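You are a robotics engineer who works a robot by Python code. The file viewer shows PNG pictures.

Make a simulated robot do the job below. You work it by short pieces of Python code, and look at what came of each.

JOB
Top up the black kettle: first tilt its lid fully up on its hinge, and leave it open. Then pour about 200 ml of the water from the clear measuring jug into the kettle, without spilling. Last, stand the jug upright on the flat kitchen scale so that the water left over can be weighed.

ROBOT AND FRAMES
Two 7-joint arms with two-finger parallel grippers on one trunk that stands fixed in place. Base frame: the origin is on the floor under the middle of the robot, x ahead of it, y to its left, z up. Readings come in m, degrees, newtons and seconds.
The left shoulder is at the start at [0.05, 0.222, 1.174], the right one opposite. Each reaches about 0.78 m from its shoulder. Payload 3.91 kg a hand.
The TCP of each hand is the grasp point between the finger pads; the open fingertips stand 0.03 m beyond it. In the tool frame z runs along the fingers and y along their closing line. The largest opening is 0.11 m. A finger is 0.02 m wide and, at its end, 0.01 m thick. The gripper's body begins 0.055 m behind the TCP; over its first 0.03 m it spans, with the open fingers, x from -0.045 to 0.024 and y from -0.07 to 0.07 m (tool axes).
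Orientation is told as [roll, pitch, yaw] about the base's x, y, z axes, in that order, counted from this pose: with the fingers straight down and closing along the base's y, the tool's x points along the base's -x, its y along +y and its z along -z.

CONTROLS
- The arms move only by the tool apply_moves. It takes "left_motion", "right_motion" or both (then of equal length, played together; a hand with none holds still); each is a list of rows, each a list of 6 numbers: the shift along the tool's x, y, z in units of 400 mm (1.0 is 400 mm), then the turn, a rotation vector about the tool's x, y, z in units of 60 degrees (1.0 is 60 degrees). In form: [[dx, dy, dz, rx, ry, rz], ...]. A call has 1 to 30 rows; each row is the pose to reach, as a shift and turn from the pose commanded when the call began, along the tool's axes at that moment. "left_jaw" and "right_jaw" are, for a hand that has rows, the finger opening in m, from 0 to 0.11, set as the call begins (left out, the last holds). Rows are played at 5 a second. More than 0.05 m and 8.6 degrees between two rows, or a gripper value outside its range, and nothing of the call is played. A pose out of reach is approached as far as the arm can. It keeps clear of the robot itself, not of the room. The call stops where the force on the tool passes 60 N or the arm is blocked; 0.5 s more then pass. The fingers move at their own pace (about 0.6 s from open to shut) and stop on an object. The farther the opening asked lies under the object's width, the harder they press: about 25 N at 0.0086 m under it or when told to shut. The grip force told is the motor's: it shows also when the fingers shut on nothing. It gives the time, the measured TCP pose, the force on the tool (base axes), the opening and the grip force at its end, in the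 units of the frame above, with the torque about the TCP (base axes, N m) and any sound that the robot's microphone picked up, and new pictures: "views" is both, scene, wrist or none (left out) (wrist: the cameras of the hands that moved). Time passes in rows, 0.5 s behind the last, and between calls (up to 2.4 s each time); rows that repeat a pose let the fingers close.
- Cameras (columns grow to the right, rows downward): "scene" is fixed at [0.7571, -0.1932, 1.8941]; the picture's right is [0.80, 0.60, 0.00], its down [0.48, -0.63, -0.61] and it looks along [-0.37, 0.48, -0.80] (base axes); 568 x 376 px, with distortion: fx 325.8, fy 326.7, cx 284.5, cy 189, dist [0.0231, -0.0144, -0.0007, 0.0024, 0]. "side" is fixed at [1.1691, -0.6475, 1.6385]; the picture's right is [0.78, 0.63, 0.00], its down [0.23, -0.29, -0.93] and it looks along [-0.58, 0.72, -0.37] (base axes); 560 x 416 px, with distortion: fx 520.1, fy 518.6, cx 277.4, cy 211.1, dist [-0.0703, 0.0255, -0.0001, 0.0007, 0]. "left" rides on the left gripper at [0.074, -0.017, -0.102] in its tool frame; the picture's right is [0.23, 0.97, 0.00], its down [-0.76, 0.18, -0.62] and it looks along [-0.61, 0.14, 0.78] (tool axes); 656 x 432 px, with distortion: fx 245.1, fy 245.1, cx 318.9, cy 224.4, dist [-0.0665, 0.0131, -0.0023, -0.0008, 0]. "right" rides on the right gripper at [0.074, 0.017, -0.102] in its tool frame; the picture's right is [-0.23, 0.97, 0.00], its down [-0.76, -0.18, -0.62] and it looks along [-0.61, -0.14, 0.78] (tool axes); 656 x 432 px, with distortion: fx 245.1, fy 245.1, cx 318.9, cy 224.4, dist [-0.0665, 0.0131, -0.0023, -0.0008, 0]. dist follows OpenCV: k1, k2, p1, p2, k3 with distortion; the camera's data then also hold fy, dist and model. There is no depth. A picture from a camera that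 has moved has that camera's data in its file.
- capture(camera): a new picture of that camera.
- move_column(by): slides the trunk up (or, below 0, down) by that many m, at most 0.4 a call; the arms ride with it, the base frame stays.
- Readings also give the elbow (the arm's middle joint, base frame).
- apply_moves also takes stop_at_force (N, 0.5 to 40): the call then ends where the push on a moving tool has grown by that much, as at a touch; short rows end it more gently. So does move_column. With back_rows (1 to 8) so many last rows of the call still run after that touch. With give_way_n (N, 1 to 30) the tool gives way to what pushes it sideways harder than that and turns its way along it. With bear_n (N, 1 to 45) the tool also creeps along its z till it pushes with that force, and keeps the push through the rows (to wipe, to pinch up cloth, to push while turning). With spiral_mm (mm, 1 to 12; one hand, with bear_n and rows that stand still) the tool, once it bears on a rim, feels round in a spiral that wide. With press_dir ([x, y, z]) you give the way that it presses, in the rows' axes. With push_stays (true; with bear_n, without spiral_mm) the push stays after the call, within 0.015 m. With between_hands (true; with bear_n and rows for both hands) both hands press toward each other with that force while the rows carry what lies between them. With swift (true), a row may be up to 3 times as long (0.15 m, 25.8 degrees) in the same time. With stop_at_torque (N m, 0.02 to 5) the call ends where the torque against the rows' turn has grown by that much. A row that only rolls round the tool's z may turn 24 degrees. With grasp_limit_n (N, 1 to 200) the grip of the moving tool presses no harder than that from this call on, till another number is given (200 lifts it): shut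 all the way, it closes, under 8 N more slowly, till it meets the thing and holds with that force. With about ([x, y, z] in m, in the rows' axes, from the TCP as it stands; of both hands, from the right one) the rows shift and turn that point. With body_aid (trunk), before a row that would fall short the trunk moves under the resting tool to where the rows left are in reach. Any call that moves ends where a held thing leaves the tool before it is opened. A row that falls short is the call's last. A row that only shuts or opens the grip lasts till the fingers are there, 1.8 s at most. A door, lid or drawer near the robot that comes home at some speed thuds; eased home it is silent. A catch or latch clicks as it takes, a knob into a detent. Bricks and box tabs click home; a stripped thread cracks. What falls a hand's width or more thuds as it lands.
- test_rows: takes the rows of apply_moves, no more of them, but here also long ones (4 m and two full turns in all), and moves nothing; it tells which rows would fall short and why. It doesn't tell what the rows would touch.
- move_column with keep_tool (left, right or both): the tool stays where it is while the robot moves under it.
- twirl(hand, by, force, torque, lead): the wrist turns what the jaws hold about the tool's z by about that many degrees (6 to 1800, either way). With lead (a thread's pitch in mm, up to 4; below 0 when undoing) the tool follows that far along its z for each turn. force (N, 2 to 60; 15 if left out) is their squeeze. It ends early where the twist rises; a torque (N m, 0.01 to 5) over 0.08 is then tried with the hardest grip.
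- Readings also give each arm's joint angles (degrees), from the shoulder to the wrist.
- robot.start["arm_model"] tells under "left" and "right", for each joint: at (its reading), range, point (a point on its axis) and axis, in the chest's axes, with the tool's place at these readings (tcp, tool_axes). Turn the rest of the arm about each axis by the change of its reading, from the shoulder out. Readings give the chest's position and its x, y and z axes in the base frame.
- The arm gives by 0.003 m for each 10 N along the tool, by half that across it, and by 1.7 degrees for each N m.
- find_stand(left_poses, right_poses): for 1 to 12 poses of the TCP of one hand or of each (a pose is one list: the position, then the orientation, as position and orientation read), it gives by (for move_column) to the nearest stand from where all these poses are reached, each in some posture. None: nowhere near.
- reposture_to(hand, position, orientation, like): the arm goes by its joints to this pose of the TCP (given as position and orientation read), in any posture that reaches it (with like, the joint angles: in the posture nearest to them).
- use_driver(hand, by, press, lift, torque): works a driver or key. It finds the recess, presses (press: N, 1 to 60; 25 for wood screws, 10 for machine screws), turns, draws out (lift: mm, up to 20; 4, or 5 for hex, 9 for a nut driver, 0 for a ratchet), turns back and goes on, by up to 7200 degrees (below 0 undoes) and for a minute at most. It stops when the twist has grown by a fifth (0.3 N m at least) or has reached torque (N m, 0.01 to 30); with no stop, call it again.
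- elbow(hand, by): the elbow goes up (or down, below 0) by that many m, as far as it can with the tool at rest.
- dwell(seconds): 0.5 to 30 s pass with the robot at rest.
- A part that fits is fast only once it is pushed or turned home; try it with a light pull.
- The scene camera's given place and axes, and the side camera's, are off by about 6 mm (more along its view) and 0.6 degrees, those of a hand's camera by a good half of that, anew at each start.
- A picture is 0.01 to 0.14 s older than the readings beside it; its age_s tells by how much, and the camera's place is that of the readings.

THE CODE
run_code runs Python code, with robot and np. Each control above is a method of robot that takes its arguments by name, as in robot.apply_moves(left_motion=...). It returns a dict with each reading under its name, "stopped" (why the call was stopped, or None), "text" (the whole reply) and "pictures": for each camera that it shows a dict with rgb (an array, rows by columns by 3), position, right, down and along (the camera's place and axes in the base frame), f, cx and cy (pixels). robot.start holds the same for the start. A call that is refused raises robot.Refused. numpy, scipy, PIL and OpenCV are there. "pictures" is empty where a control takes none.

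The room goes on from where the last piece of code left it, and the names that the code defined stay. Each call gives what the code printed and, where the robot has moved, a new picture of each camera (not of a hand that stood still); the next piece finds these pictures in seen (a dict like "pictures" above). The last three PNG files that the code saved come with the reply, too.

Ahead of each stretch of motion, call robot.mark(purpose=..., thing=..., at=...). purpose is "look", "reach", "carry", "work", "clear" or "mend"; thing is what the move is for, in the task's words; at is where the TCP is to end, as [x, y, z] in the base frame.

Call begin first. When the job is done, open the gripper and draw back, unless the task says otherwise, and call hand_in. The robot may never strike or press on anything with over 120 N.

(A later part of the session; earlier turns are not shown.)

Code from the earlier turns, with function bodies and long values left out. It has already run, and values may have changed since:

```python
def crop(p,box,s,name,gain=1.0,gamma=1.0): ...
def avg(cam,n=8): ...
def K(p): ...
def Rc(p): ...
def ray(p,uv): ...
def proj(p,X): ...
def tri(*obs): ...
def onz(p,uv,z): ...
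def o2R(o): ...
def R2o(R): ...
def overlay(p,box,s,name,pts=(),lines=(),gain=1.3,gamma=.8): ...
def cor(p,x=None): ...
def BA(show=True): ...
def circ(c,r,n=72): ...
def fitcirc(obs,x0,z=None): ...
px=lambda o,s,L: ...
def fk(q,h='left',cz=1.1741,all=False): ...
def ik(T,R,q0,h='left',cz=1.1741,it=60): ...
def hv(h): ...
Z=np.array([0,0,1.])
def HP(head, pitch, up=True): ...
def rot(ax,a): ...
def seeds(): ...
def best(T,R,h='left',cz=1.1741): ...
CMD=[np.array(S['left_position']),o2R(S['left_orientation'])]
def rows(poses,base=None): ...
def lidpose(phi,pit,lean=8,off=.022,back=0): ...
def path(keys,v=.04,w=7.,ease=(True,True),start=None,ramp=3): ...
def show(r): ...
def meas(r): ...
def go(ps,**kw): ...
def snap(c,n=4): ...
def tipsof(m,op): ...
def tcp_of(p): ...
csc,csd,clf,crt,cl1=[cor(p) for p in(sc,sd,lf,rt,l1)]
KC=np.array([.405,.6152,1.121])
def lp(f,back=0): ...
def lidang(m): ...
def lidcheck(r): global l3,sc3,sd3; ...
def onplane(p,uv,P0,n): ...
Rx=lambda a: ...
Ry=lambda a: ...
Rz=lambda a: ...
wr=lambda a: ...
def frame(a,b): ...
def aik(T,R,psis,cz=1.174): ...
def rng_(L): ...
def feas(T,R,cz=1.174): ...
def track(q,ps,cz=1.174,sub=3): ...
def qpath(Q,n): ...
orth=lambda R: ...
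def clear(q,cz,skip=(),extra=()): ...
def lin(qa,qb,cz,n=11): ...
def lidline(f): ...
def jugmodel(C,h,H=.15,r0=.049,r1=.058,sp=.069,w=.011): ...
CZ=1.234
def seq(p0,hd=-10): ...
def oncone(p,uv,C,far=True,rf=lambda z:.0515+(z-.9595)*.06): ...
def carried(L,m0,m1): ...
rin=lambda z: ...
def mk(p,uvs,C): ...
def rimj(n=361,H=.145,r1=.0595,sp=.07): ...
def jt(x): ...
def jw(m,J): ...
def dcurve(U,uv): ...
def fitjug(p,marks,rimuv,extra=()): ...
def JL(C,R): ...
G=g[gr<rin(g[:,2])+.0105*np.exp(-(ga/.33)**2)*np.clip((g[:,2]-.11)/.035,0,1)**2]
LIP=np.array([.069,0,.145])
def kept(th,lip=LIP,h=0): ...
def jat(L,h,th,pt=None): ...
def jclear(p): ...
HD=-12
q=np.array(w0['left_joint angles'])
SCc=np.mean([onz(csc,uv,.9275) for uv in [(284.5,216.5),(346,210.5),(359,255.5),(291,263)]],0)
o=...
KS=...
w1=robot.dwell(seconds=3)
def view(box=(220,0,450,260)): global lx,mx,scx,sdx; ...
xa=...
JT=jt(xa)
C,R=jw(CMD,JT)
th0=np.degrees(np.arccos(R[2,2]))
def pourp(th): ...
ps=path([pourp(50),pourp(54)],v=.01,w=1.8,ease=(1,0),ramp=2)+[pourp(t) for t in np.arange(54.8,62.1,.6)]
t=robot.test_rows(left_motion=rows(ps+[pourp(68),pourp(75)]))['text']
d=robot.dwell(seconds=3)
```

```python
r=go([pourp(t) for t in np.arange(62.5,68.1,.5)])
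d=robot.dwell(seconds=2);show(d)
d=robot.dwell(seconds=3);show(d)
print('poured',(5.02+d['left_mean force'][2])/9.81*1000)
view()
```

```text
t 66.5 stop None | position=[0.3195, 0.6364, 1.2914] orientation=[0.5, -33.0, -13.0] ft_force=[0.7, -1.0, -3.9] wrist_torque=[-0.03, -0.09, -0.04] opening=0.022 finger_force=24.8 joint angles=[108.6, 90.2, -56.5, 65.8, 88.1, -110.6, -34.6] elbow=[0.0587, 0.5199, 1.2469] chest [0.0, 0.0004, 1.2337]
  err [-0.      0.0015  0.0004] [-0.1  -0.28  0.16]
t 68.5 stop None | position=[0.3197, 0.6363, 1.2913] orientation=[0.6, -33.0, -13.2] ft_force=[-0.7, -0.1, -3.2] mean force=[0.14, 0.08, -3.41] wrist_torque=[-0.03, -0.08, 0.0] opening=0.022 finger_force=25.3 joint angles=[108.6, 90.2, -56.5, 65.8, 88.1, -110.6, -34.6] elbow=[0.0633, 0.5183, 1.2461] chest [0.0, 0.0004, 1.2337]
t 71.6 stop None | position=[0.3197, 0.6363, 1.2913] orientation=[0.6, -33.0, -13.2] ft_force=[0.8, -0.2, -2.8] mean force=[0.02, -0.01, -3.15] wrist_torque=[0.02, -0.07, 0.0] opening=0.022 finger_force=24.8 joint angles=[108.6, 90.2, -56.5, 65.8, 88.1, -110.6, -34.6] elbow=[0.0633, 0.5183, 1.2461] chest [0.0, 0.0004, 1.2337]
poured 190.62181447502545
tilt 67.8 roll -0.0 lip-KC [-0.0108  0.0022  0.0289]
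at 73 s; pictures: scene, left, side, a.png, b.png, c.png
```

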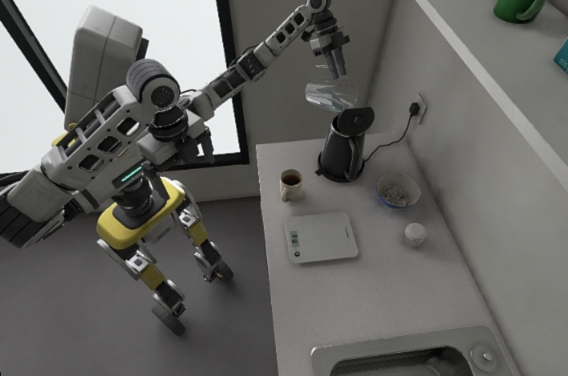

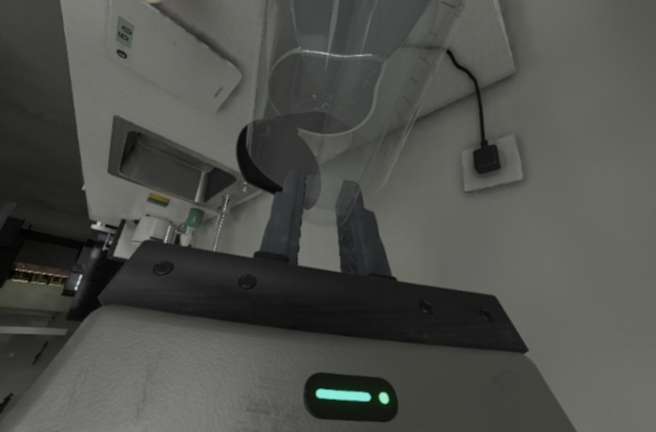

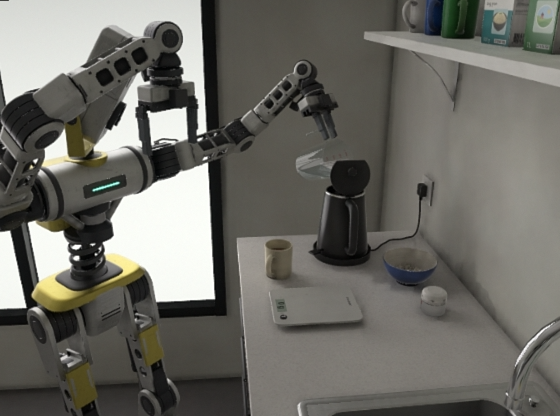

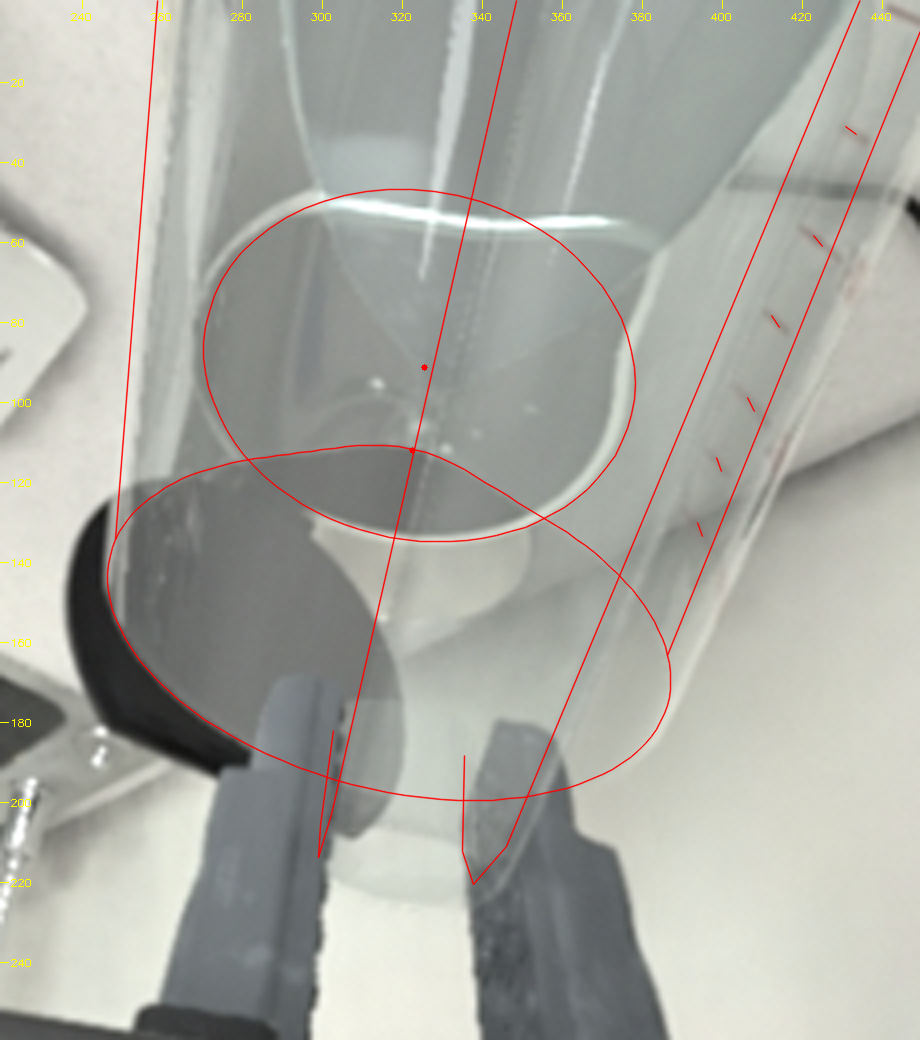

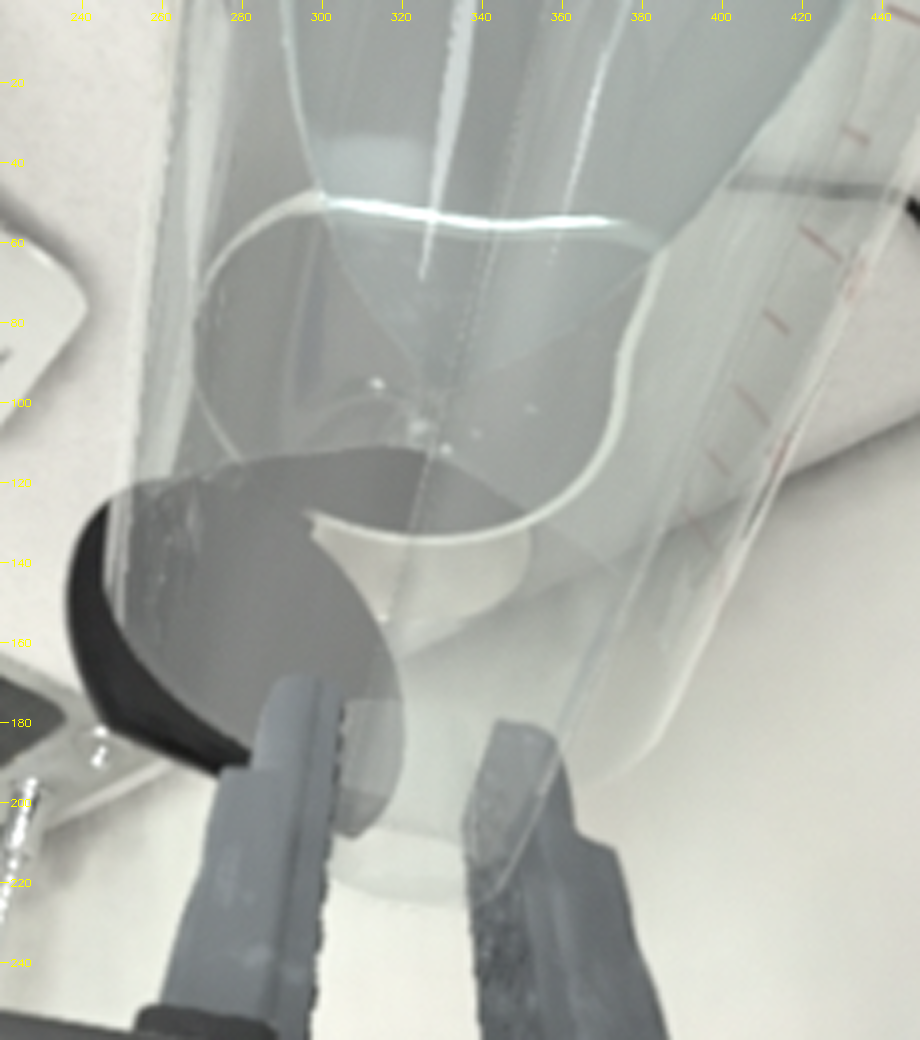

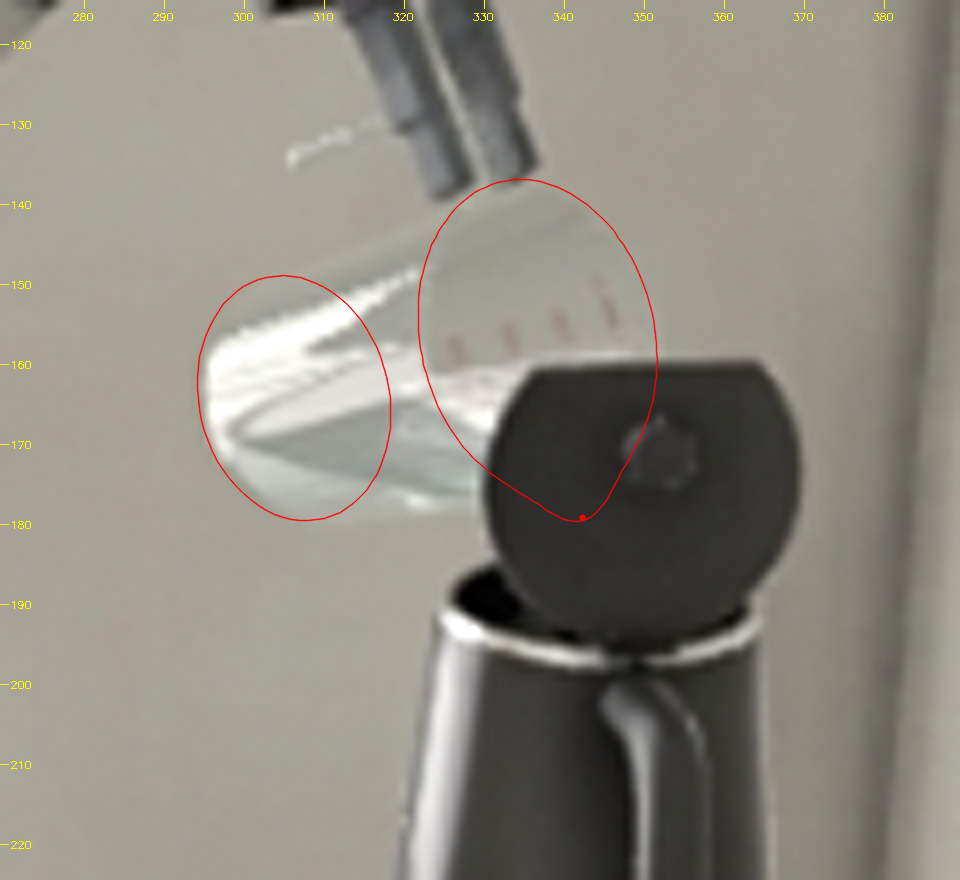

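```python
C,R=jw(mx,JT);n=R[2]
def wall_hit(p,uv,C,R,far=True):
    o,dd=ray(cor(p),uv);s=np.linspace(.05,2,39000);X=(o+s[:,None]*dd-C)@R;ins=(np.hypot(X[:,0],X[:,1])<rin(X[:,2]))&(X[:,2]>0)&(X[:,2]<.145);return X[ins][-1 if far else 0]
hs=[wall_hit(lx,uv,C,R)@n for uv in px((220,0),4,[(283,20),(297,120),(322,200),(345,275),(835,25),(790,90),(735,165),(665,247)])]
print(np.round(hs,4),'left by waterline',(G@n<np.mean(hs)).sum()/1000)
d=robot.dwell(seconds=3);show(d)
print('poured',(5.02+d['left_mean force'][2])/9.81*1000)
```

```text
[-0.0079 -0.0075 -0.0081 -0.0074 -0.0035 -0.0042 -0.0046 -0.0054] left by waterline 148.212
t 78.2 stop None | position=[0.3197, 0.6363, 1.2913] orientation=[0.6, -33.0, -13.2] ft_force=[0.9, 0.6, -4.0] mean force=[0.01, -0.12, -3.09] wrist_torque=[-0.05, -0.1, -0.02] opening=0.022 finger_force=25.4 joint angles=[108.6, 90.1, -56.5, 65.8, 88.1, -110.6, -34.6] elbow=[0.0633, 0.5183, 1.2461] chest [0.0, 0.0004, 1.2337]
poured 196.7380224260958
at 78 s; pictures: scene, side
```

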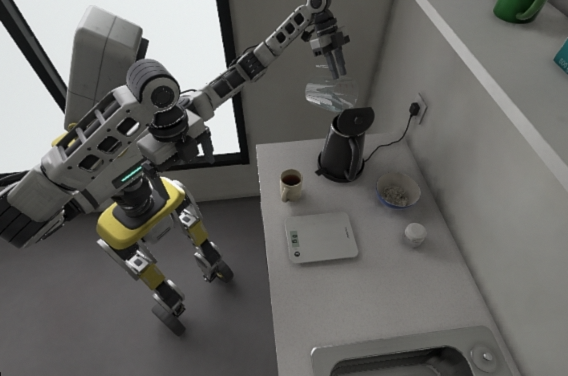

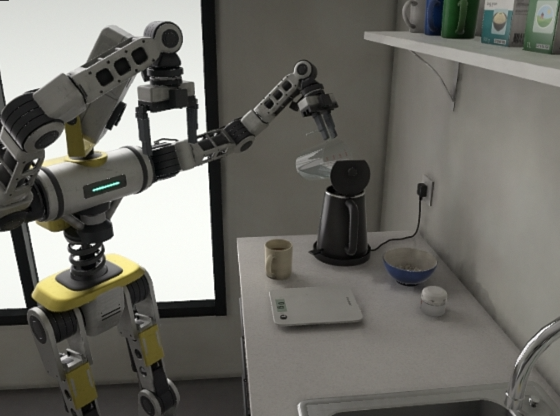

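```python
q=np.array(d['left_joint angles']);SP=SCc+hv(45)*.012;SP[2]=.93;O3=np.zeros(3)
for ph in (15,22,30):
    back=[pourp(60),pourp(54),pourp(48),KS[3],KS[2],KS[1],jat(SP+[.0,.01,.135],-4,12,O3),jat(SP+Z*.035,ph,0,O3),jat(SP-Z*.003,ph,0,O3)]
    back.append((back[-1][0]-hv(ph)*.05+Z*.05,rot(hv(ph+90),12)@back[-1][1]))
    print(ph,robot.test_rows(left_motion=rows(back))['text']);qq=q
    for a,b in zip([tuple(CMD)]+back,back):
        pp=path([b],start=a,ease=(0,0),v=.02);o=track(qq,pp,CZ);qq=o[-1][0];print('    ',qq.round(),round(max(x[1] for x in o),3),o[-1][2].round(2),o[-1][3].round(2),min(clear(x[0],CZ,skip=('jug','jugh')) for x in o),min(min(jclear(p)[0].values()) for p in pp))
```

```text
15 left hand would fall short: row 10 (row 10: joint 4 at its end (1 is at the shoulder); short by 0.012 m and 2.0 degrees; the last pose is in reach with the trunk moved by -0.3 m; with body_aid the robot looks for a place from which the rows are in reach)
     [ 108.   98.  -59.   71.   97. -103.  -35.] 0.0 [0.02 0.52 1.24] [0.18 0.66 1.43] (0.067, 'lid') 0.02
     [109. 104. -62.  73. 103. -98. -37.] 0.0 [-0.    0.52  1.22] [0.15 0.67 1.41] (0.087, 'lid') 0.021
     [112. 109. -64.  75. 108. -95. -40.] 0.0 [-0.03  0.51  1.21] [0.11 0.68 1.4 ] (0.098, 'lid') 0.026
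     [115. 116. -59.  78. 112. -99. -39.] 0.0 [-0.06  0.5   1.19] [0.05 0.67 1.4 ] (0.123, 'lid') 0.042
     [122. 125. -62. 100. 121. -93. -28.] 0.0 [-0.09  0.48  1.16] [0.03 0.6  1.39] (0.159, 'lid') 0.069
     [121. 117. -76. 122. 110. -64.  -8.] 0.0 [-0.05  0.5   1.18] [0.16 0.49 1.38] (0.091, 'lid') 0.046
     [ 126.   92. -130.  136.   -5.  -40.   91.] 0.0 [0.06 0.52 1.23] [0.28 0.33 1.21] (0.081, 'lid') 0.062
     [  92.   57. -137.  131.  -38. -103.  121.] 0.0 [0.22 0.46 1.23] [0.26 0.23 1.06] (0.042, 'mug') 0.077
     [  86.   53. -138.  126.  -40. -106.  125.] 0.0 [0.24 0.45 1.2 ] [0.26 0.23 1.02] (0.01, 'mug') 0.077
     [  94.   60. -136.  144.  -28. -104.  115.] 0.014 [0.21 0.47 1.23] [0.22 0.22 1.1 ] (0.024, 'mug') 0.039
22 every row is in reach
     [ 108.   98.  -59.   71.   97. -103.  -35.] 0.0 [0.02 0.52 1.24] [0.18 0.66 1.43] (0.067, 'lid') 0.02
     [109. 104. -62.  73. 103. -98. -37.] 0.0 [-0.    0.52  1.22] [0.15 0.67 1.41] (0.087, 'lid') 0.021
     [112. 109. -64.  75. 108. -95. -40.] 0.0 [-0.03  0.51  1.21] [0.11 0.68 1.4 ] (0.098, 'lid') 0.026
     [115. 116. -59.  78. 112. -99. -39.] 0.0 [-0.06  0.5   1.19] [0.05 0.67 1.4 ] (0.123, 'lid') 0.042
     [122. 125. -62. 100. 121. -93. -28.] 0.0 [-0.09  0.48  1.16] [0.03 0.6  1.39] (0.159, 'lid') 0.069
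     [121. 117. -76. 122. 110. -64.  -8.] 0.0 [-0.05  0.5   1.18] [0.16 0.49 1.38] (0.091, 'lid') 0.046
     [ 126.   92. -130.  136.   -5.  -40.   91.] 0.0 [0.06 0.52 1.23] [0.28 0.33 1.21] (0.081, 'lid') 0.062
     [  90.   50. -133.  129.  -30. -113.  119.] 0.0 [0.25 0.44 1.22] [0.27 0.2  1.06] (0.052, 'scale') 0.086
     [  84.   47. -134.  124.  -32. -115.  123.] 0.0 [0.26 0.43 1.2 ] [0.27 0.2  1.02] (0.021, 'mugh') 0.088
     [  80.   54. -117.  143.  -24. -115.  107.] 0.006 [0.23 0.45 1.19] [0.23 0.18 1.1 ] (0.04, 'mug') 0.047
30 every row is in reach
     [ 108.   98.  -59.   71.   97. -103.  -35.] 0.0 [0.02 0.52 1.24] [0.18 0.66 1.43] (0.067, 'lid') 0.02
     [109. 104. -62.  73. 103. -98. -37.] 0.0 [-0.    0.52  1.22] [0.15 0.67 1.41] (0.087, 'lid') 0.021
     [112. 109. -64.  75. 108. -95. -40.] 0.0 [-0.03  0.51  1.21] [0.11 0.68 1.4 ] (0.098, 'lid') 0.026
     [115. 116. -59.  78. 112. -99. -39.] 0.0 [-0.06  0.5   1.19] [0.05 0.67 1.4 ] (0.123, 'lid') 0.042
     [122. 125. -62. 100. 121. -93. -28.] 0.0 [-0.09  0.48  1.16] [0.03 0.6  1.39] (0.159, 'lid') 0.069
     [121. 117. -76. 122. 110. -64.  -8.] 0.0 [-0.05  0.5   1.18] [0.16 0.49 1.38] (0.091, 'lid') 0.046
     [ 126.   92. -130.  136.   -5.  -40.   91.] 0.0 [0.06 0.52 1.23] [0.28 0.33 1.21] (0.081, 'lid') 0.062
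     [  67.   49. -105.  125.  -36. -115.  102.] 0.0 [0.24 0.44 1.15] [0.29 0.17 1.06] (0.052, 'scale') 0.095
     [  63.   47. -107.  120.  -39. -115.  107.] 0.0 [0.24 0.43 1.13] [0.29 0.17 1.02] (0.022, 'scale') 0.094
     [  43.   46.  -75.  138.  -39. -115.   80.] 0.0 [0.2  0.42 1.08] [0.25 0.14 1.11] (0.046, 'scale') 0.056
at 82 s; pictures: scene, side
```

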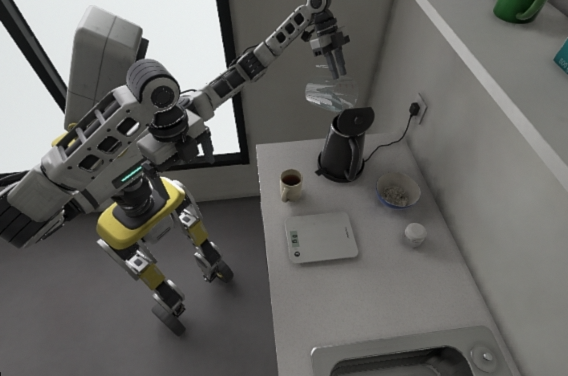

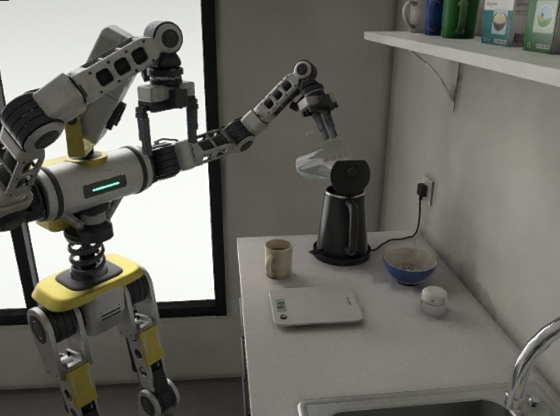

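```python
PH=27;SP=SCc+hv(45)*.015+hv(-45)*.007;SP[2]=.93
robot.mark(purpose='work',thing='tilt the measuring jug back to stop the pour',at=pourp(53)[0].tolist())
r=go(path([pourp(62),pourp(56),pourp(53)],v=.012,w=3,ramp=2))
back=[pourp(48),KS[3],KS[2],KS[1],jat(SP+[.0,.01,.14],-2,12,O3),jat(SP+Z*.045,PH,0,O3)]
ps=path(back,v=.033,w=5,ramp=3);t=robot.test_rows(left_motion=rows(ps))['text'];print(len(ps),t)
assert t.startswith('every')
o=track(np.array(r['left_joint angles']),ps,CZ);print(min(clear(x[0],CZ,skip=('jug','jugh')) for x in o),[min(jclear(p)[0].values()) for p in ps])
robot.mark(purpose='carry',thing='measuring jug onto the kitchen scale',at=jat(SP,PH,0,O3)[0].tolist())
r=go(ps)
def view2():
    global lx,sdx,scx,mx,rx
    lx,sdx,scx,rx=snap('left',4),snap('side',4),snap('scene',4),snap('right',4);mx=tcp_of(lx)
    C,R=jw(mx,JT);L=JL(C,R)
    overlay(cor(lx),(220,0,470,260),4,'a.png',[],L,2,1.2)
    overlay(cor(sdx),(170,180,380,345),5,'b.png',[],L[:2],1.6,1)
    overlay(cor(scx),(190,130,375,280),6,'c.png',[],L[:2],1.5,1)
view2()
```

```text
t 83.7 stop None | position=[0.2797, 0.6432, 1.2815] orientation=[0.8, -47.3, -13.3] ft_force=[0.1, -0.3, -3.1] wrist_torque=[0.01, -0.01, -0.01] opening=0.022 finger_force=25.1 joint angles=[112.0, 104.3, -63.6, 73.6, 102.8, -98.1, -37.4] elbow=[-0.0052, 0.5148, 1.2192] chest [-0.0012, 0.001, 1.2342]
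  err [-0.0015  0.0001 -0.0007] [-0.03  0.42  0.03]
28 every row is in reach
(0.059, 'scale') [0.024, 0.028, 0.041, 0.066, 0.083, 0.072, 0.072, 0.075, 0.067, 0.059, 0.052, 0.051, 0.058, 0.071, 0.089, 0.11, 0.118, 0.132, 0.14, 0.138, 0.133, 0.127, 0.12, 0.115, 0.11, 0.107, 0.105, 0.104]
t 89.8 stop None | position=[0.4565, 0.2595, 1.1026] orientation=[175.5, -79.6, -148.4] ft_force=[0.5, -0.8, -3.1] wrist_torque=[-0.11, 0.19, 0.04] opening=0.022 finger_force=25.3 joint angles=[76.6, 50.1, -113.4, 127.6, -31.7, -113.5, 106.8] elbow=[0.249, 0.4395, 1.1772] chest [0.0002, 0.0014, 1.2325]
  err [-0.002  -0.001  -0.0004] [-0.31  0.22  0.09]
at 90 s; pictures: scene, left, side, a.png, b.png, c.png
```

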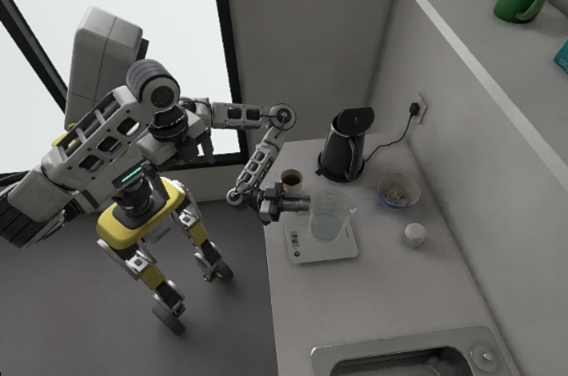

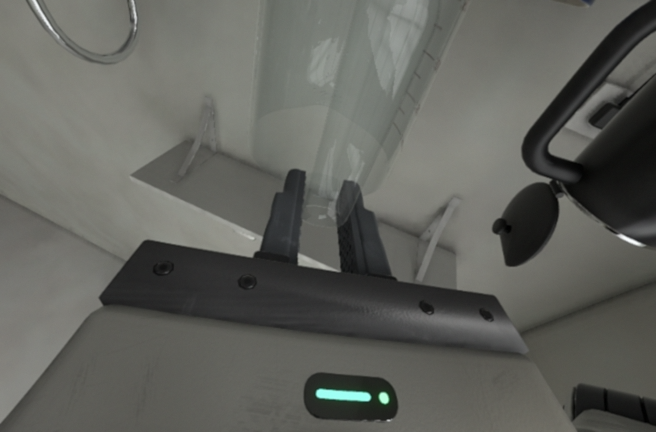

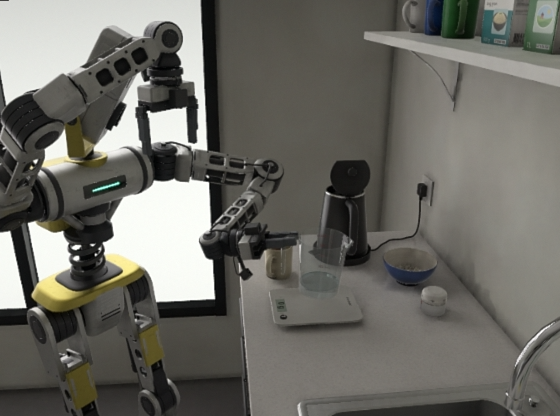

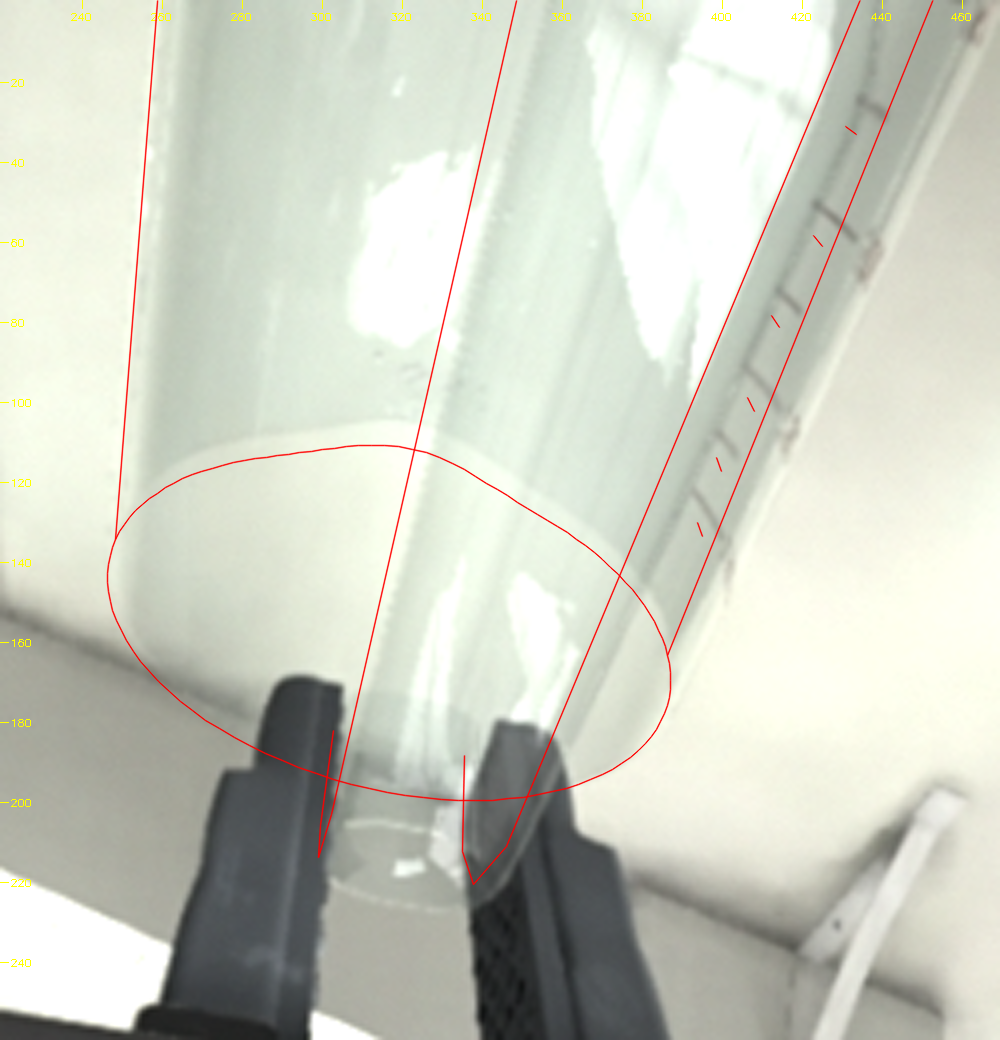

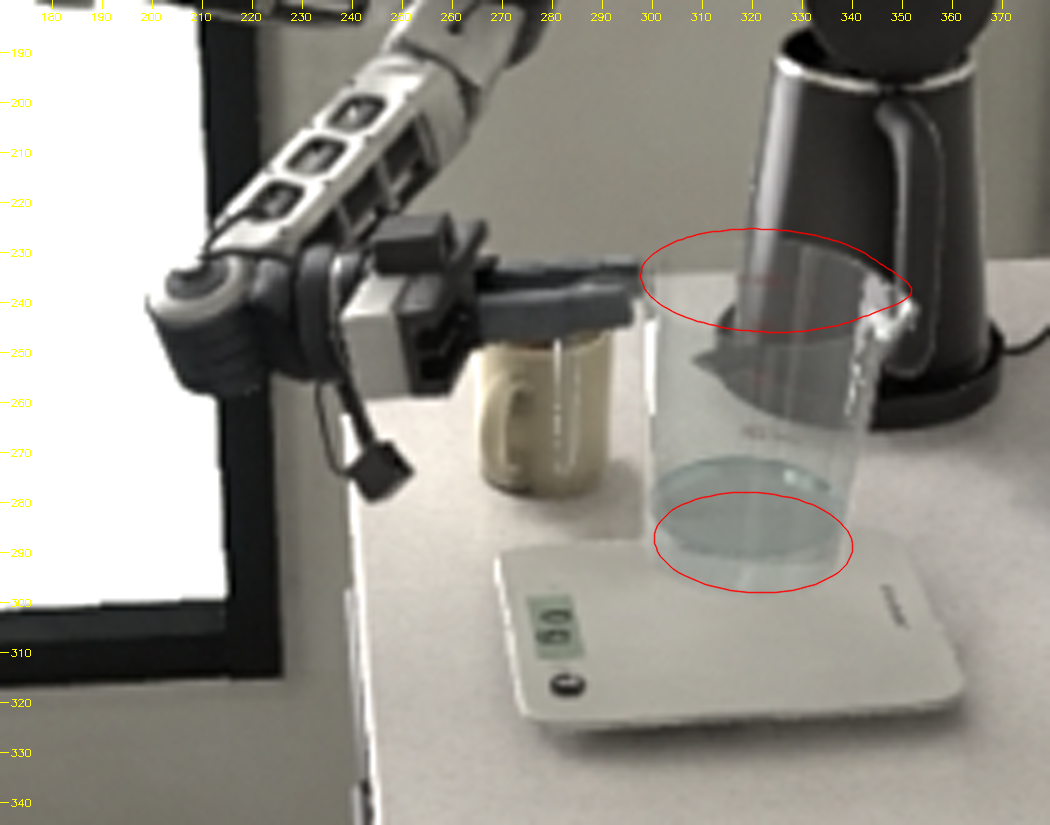

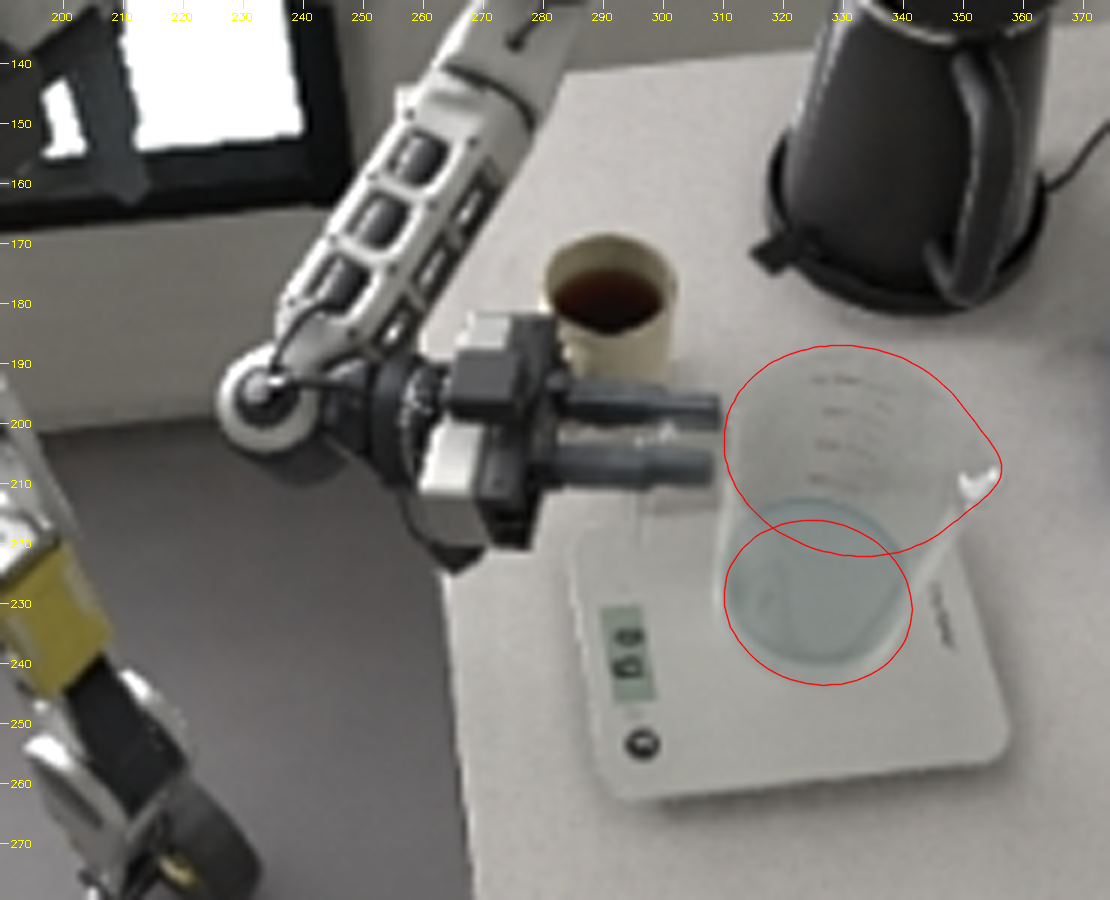

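```python
xb=fitjug(lx,dict(enumerate(px((220,0),4,[(706,509),(726,442),(761,385),(789,301),(836,220),(873,107)]))),px((220,0),4,[(200,455),(300,431),(390,420),(520,473),(620,550)]))
JT=jt(xb)
tg=jat(SP-Z*.008,PH-1,.5,O3)
ps=path([jat(SP+Z*.015,PH-1,.5,O3)],v=.005,w=1,ease=(1,0),ramp=1);ps+=path([tg],start=ps[-1],v=.002,ease=(0,0))
t=robot.test_rows(left_motion=rows(ps))['text'];print(len(ps),t)
assert t.startswith('every')
r=go(ps,stop_at_force=3)
d=robot.dwell(seconds=.8);show(d)
C,R=jw(meas(d),JT);print(C,R[:,2])
view2()
```

```text
rot [-0.11 18.76 -0.76] shift [0.0008 0.0004 0.0006] [ 0.7  0.6  0.8  0.9  0.4  0.1  0.  -0.  -0.7 -0.  -0.9 -0.3  1.1  0.5 -0.1 -0.5  0.4  0.2  0.4  0.1 -0.1 -0.7]
19 every row is in reach
t 94.0 stop stopped in row 19 (left hand): the force on the tool changed by as much as was asked; the commanded pose now lies on the row's line, as far along as the tool got | position=[0.4573, 0.2604, 1.0566] orientation=[177.2, -77.2, -151.4] ft_force=[0.6, -0.7, -1.9] wrist_torque=[-0.07, 0.06, 0.0] opening=0.022 finger_force=25.1 joint angles=[51.8, 51.2, -94.8, 120.0, -48.7, -104.4, 103.1] elbow=[0.2103, 0.4389, 1.1086] chest [-0.0002, 0.0006, 1.2334]
  err [-0.     -0.0014  0.0053] [ 0.08 -0.74  0.08]
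t 94.8 stop None | position=[0.4572, 0.2603, 1.0571] orientation=[176.4, -77.4, -150.5] ft_force=[-0.7, -0.8, -0.6] mean force=[-0.15, -0.25, -1.41] wrist_torque=[-0.05, 0.02, 0.03] opening=0.022 finger_force=24.5 joint angles=[51.9, 51.2, -94.7, 120.2, -48.5, -104.3, 102.8] elbow=[0.2103, 0.4389, 1.1086] chest [-0.0003, 0.0005, 1.2335]
[0.54072582 0.30049895 0.92857424] [-0.00052272  0.00145968  0.9999988 ]
at 95 s; pictures: scene, left, side, a.png, b.png, c.png
```

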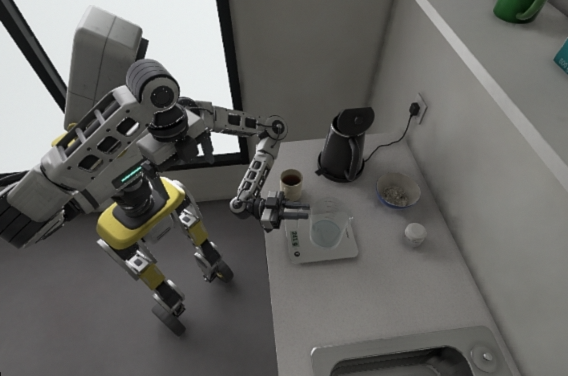

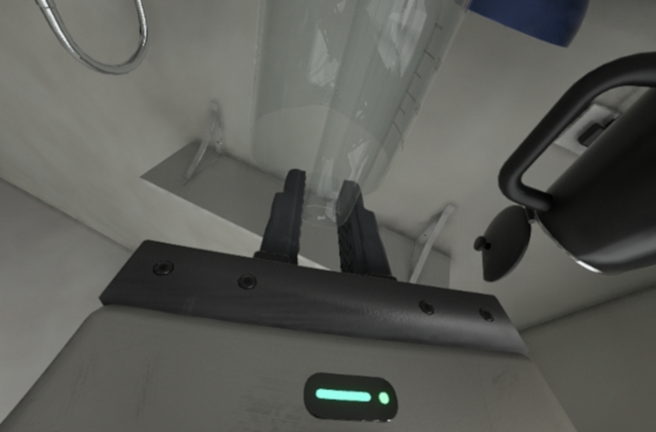

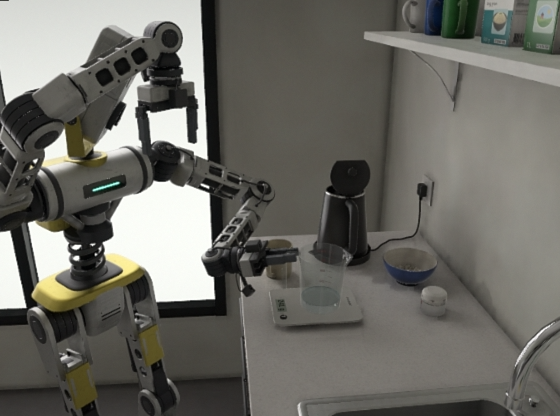

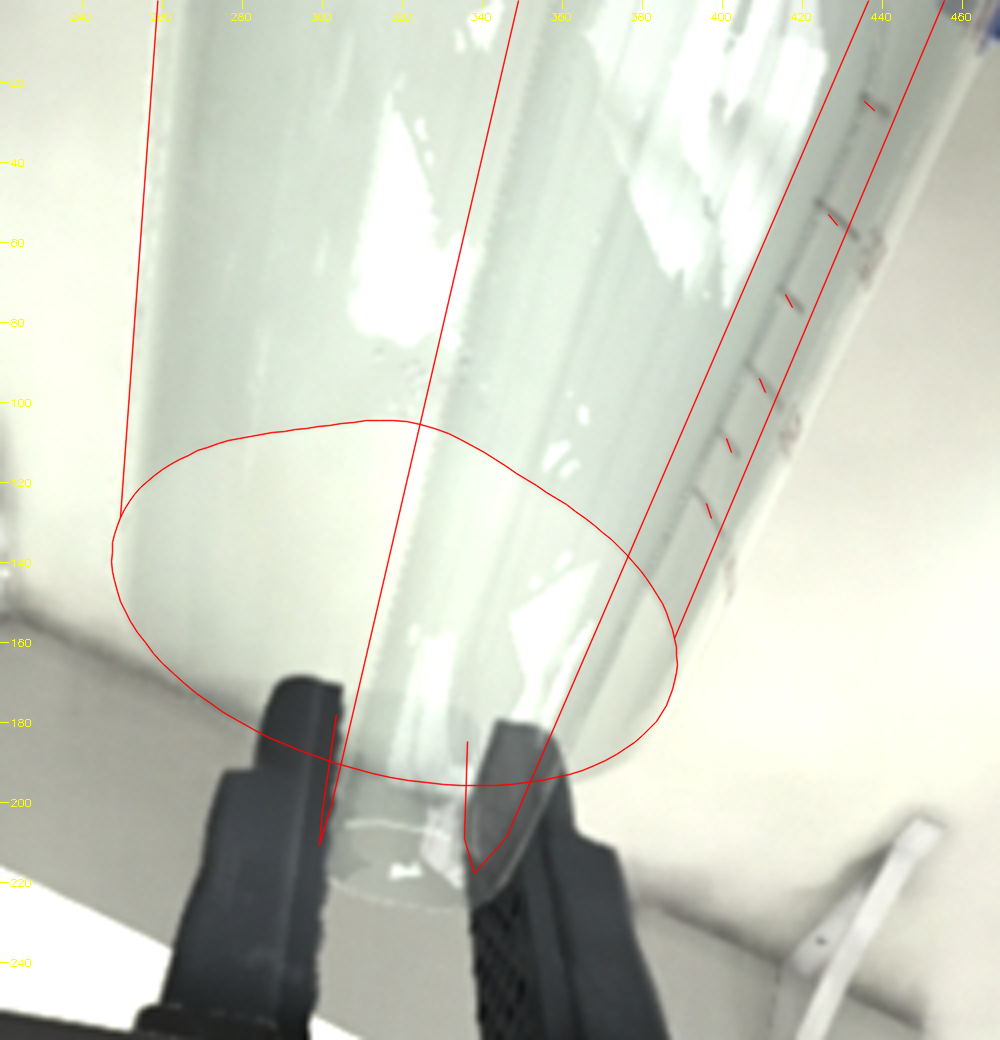

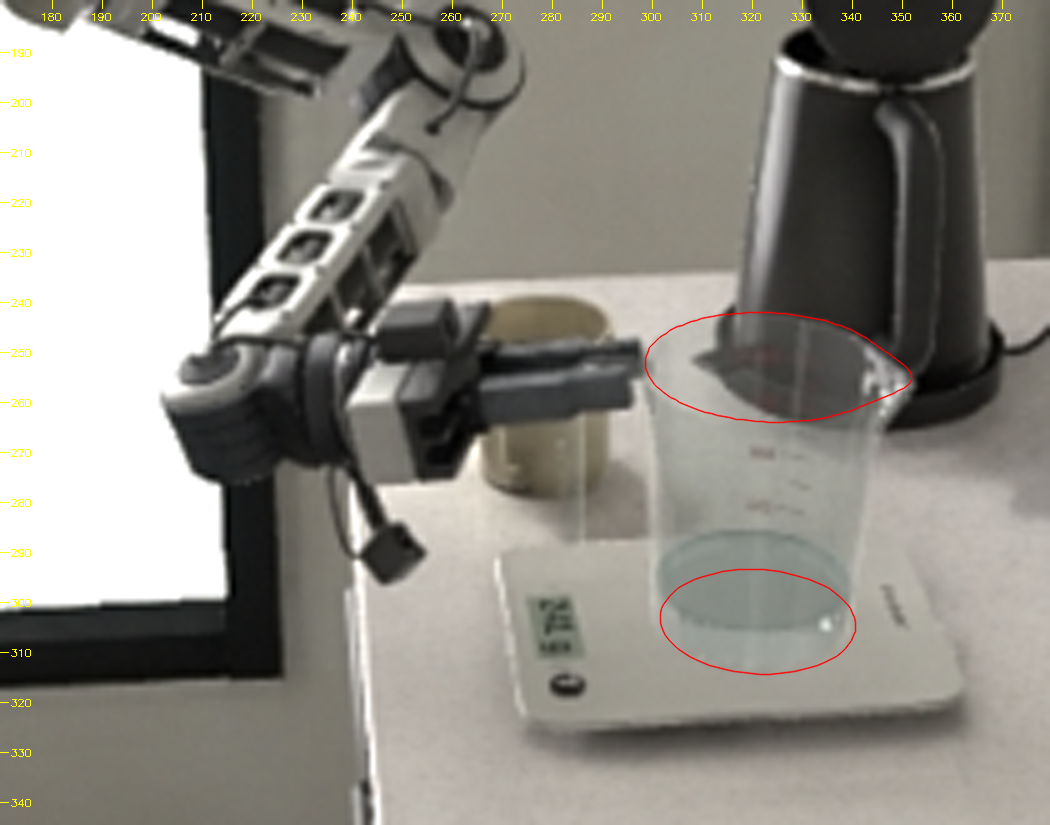

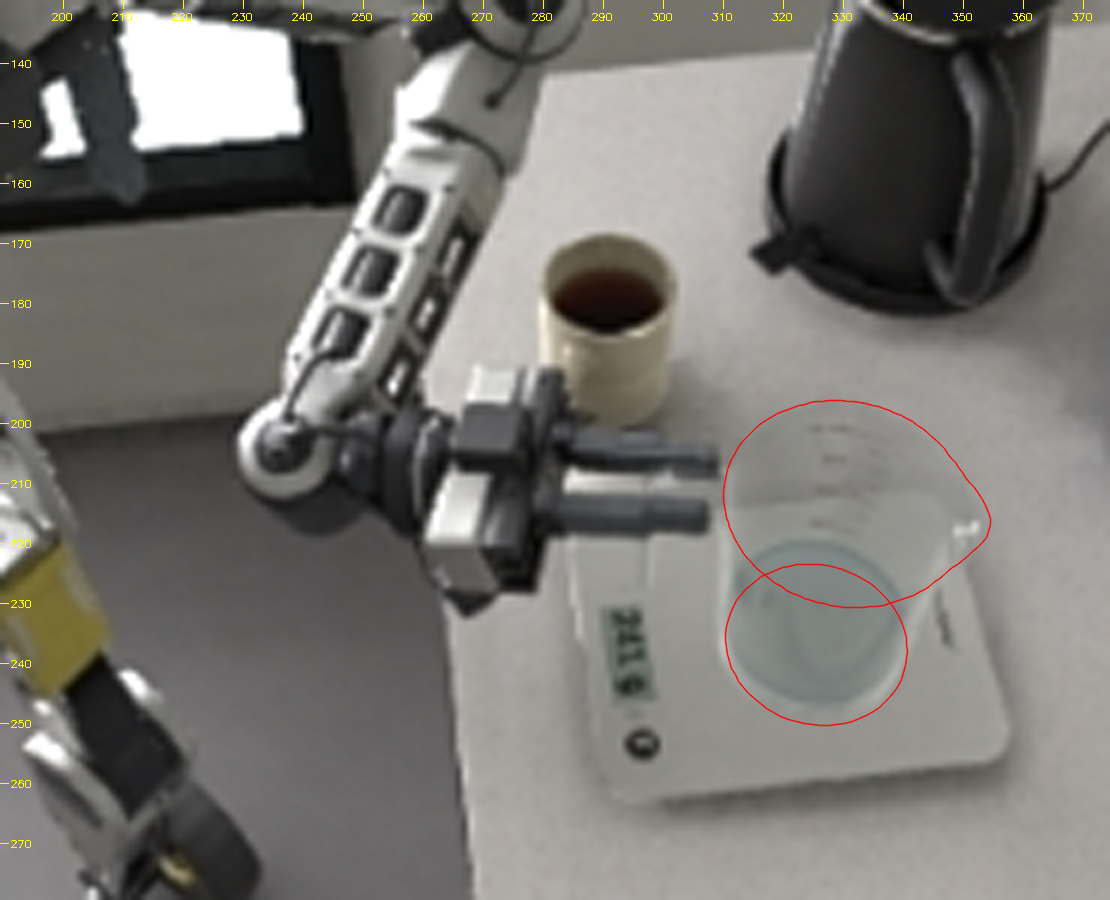

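```python
CMD[:]=meas(d)
E1=(CMD[0]-hv(26)*.03+Z*.05,rot(hv(116),5)@CMD[1]);E2=(np.array([.45,.13,1.16]),HP(2,0,False))
ps=[tuple(CMD)]*3+path([E1,E2],v=.025,w=5);t=robot.test_rows(left_motion=rows(ps))['text'];print(len(ps),t)
o=track(np.array(d['left_joint angles']),ps,CZ);print([clear(x[0],CZ,skip=('jug','jugh','scale')) for x in o])
assert t.startswith('every')
robot.mark(purpose='clear',thing='measuring jug',at=E2[0].tolist())
r=go(ps,left_jaw=.075)
sdF,scF,rtF=snap('side',8),snap('scene',8),snap('right',8)
overlay(cor(sdF),(255,145,455,345),5,'a.png',[],[lidline(85),circ(KC,.0595)],1.5,1)
overlay(cor(scF),(270,95,440,275),6,'b.png',[],[lidline(85)],1.5,1)
crop(rtF,(350,20,600,240),4,'c.png',1.5,1)
```

```text
15 every row is in reach
[(0.031, 'mugh'), (0.031, 'mugh'), (0.031, 'mugh'), (0.035, 'mugh'), (0.044, 'mugh'), (0.06, 'mugh'), (0.077, 'mug'), (0.086, 'mug'), (0.091, 'mug'), (0.088, 'mug'), (0.083, 'mug'), (0.076, 'mug'), (0.072, 'mug'), (0.069, 'mug'), (0.068, 'mug')]
t 99.0 stop None | position=[0.4514, 0.1314, 1.1595] orientation=[9.0, -89.4, -7.0] ft_force=[-0.5, 0.0, -0.3] wrist_torque=[0.01, 0.02, -0.01] opening=0.0754 finger_force=0.0 joint angles=[58.3, 42.5, -77.2, 138.8, -22.5, -93.6, 79.1] elbow=[0.2523, 0.411, 1.1154] chest [-0.0003, 0.0005, 1.2334]
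  err [ 0.0014  0.0014 -0.0005] [0.07 0.6  0.  ]
at 99 s; pictures: scene, left, side, a.png, b.png, c.png
```

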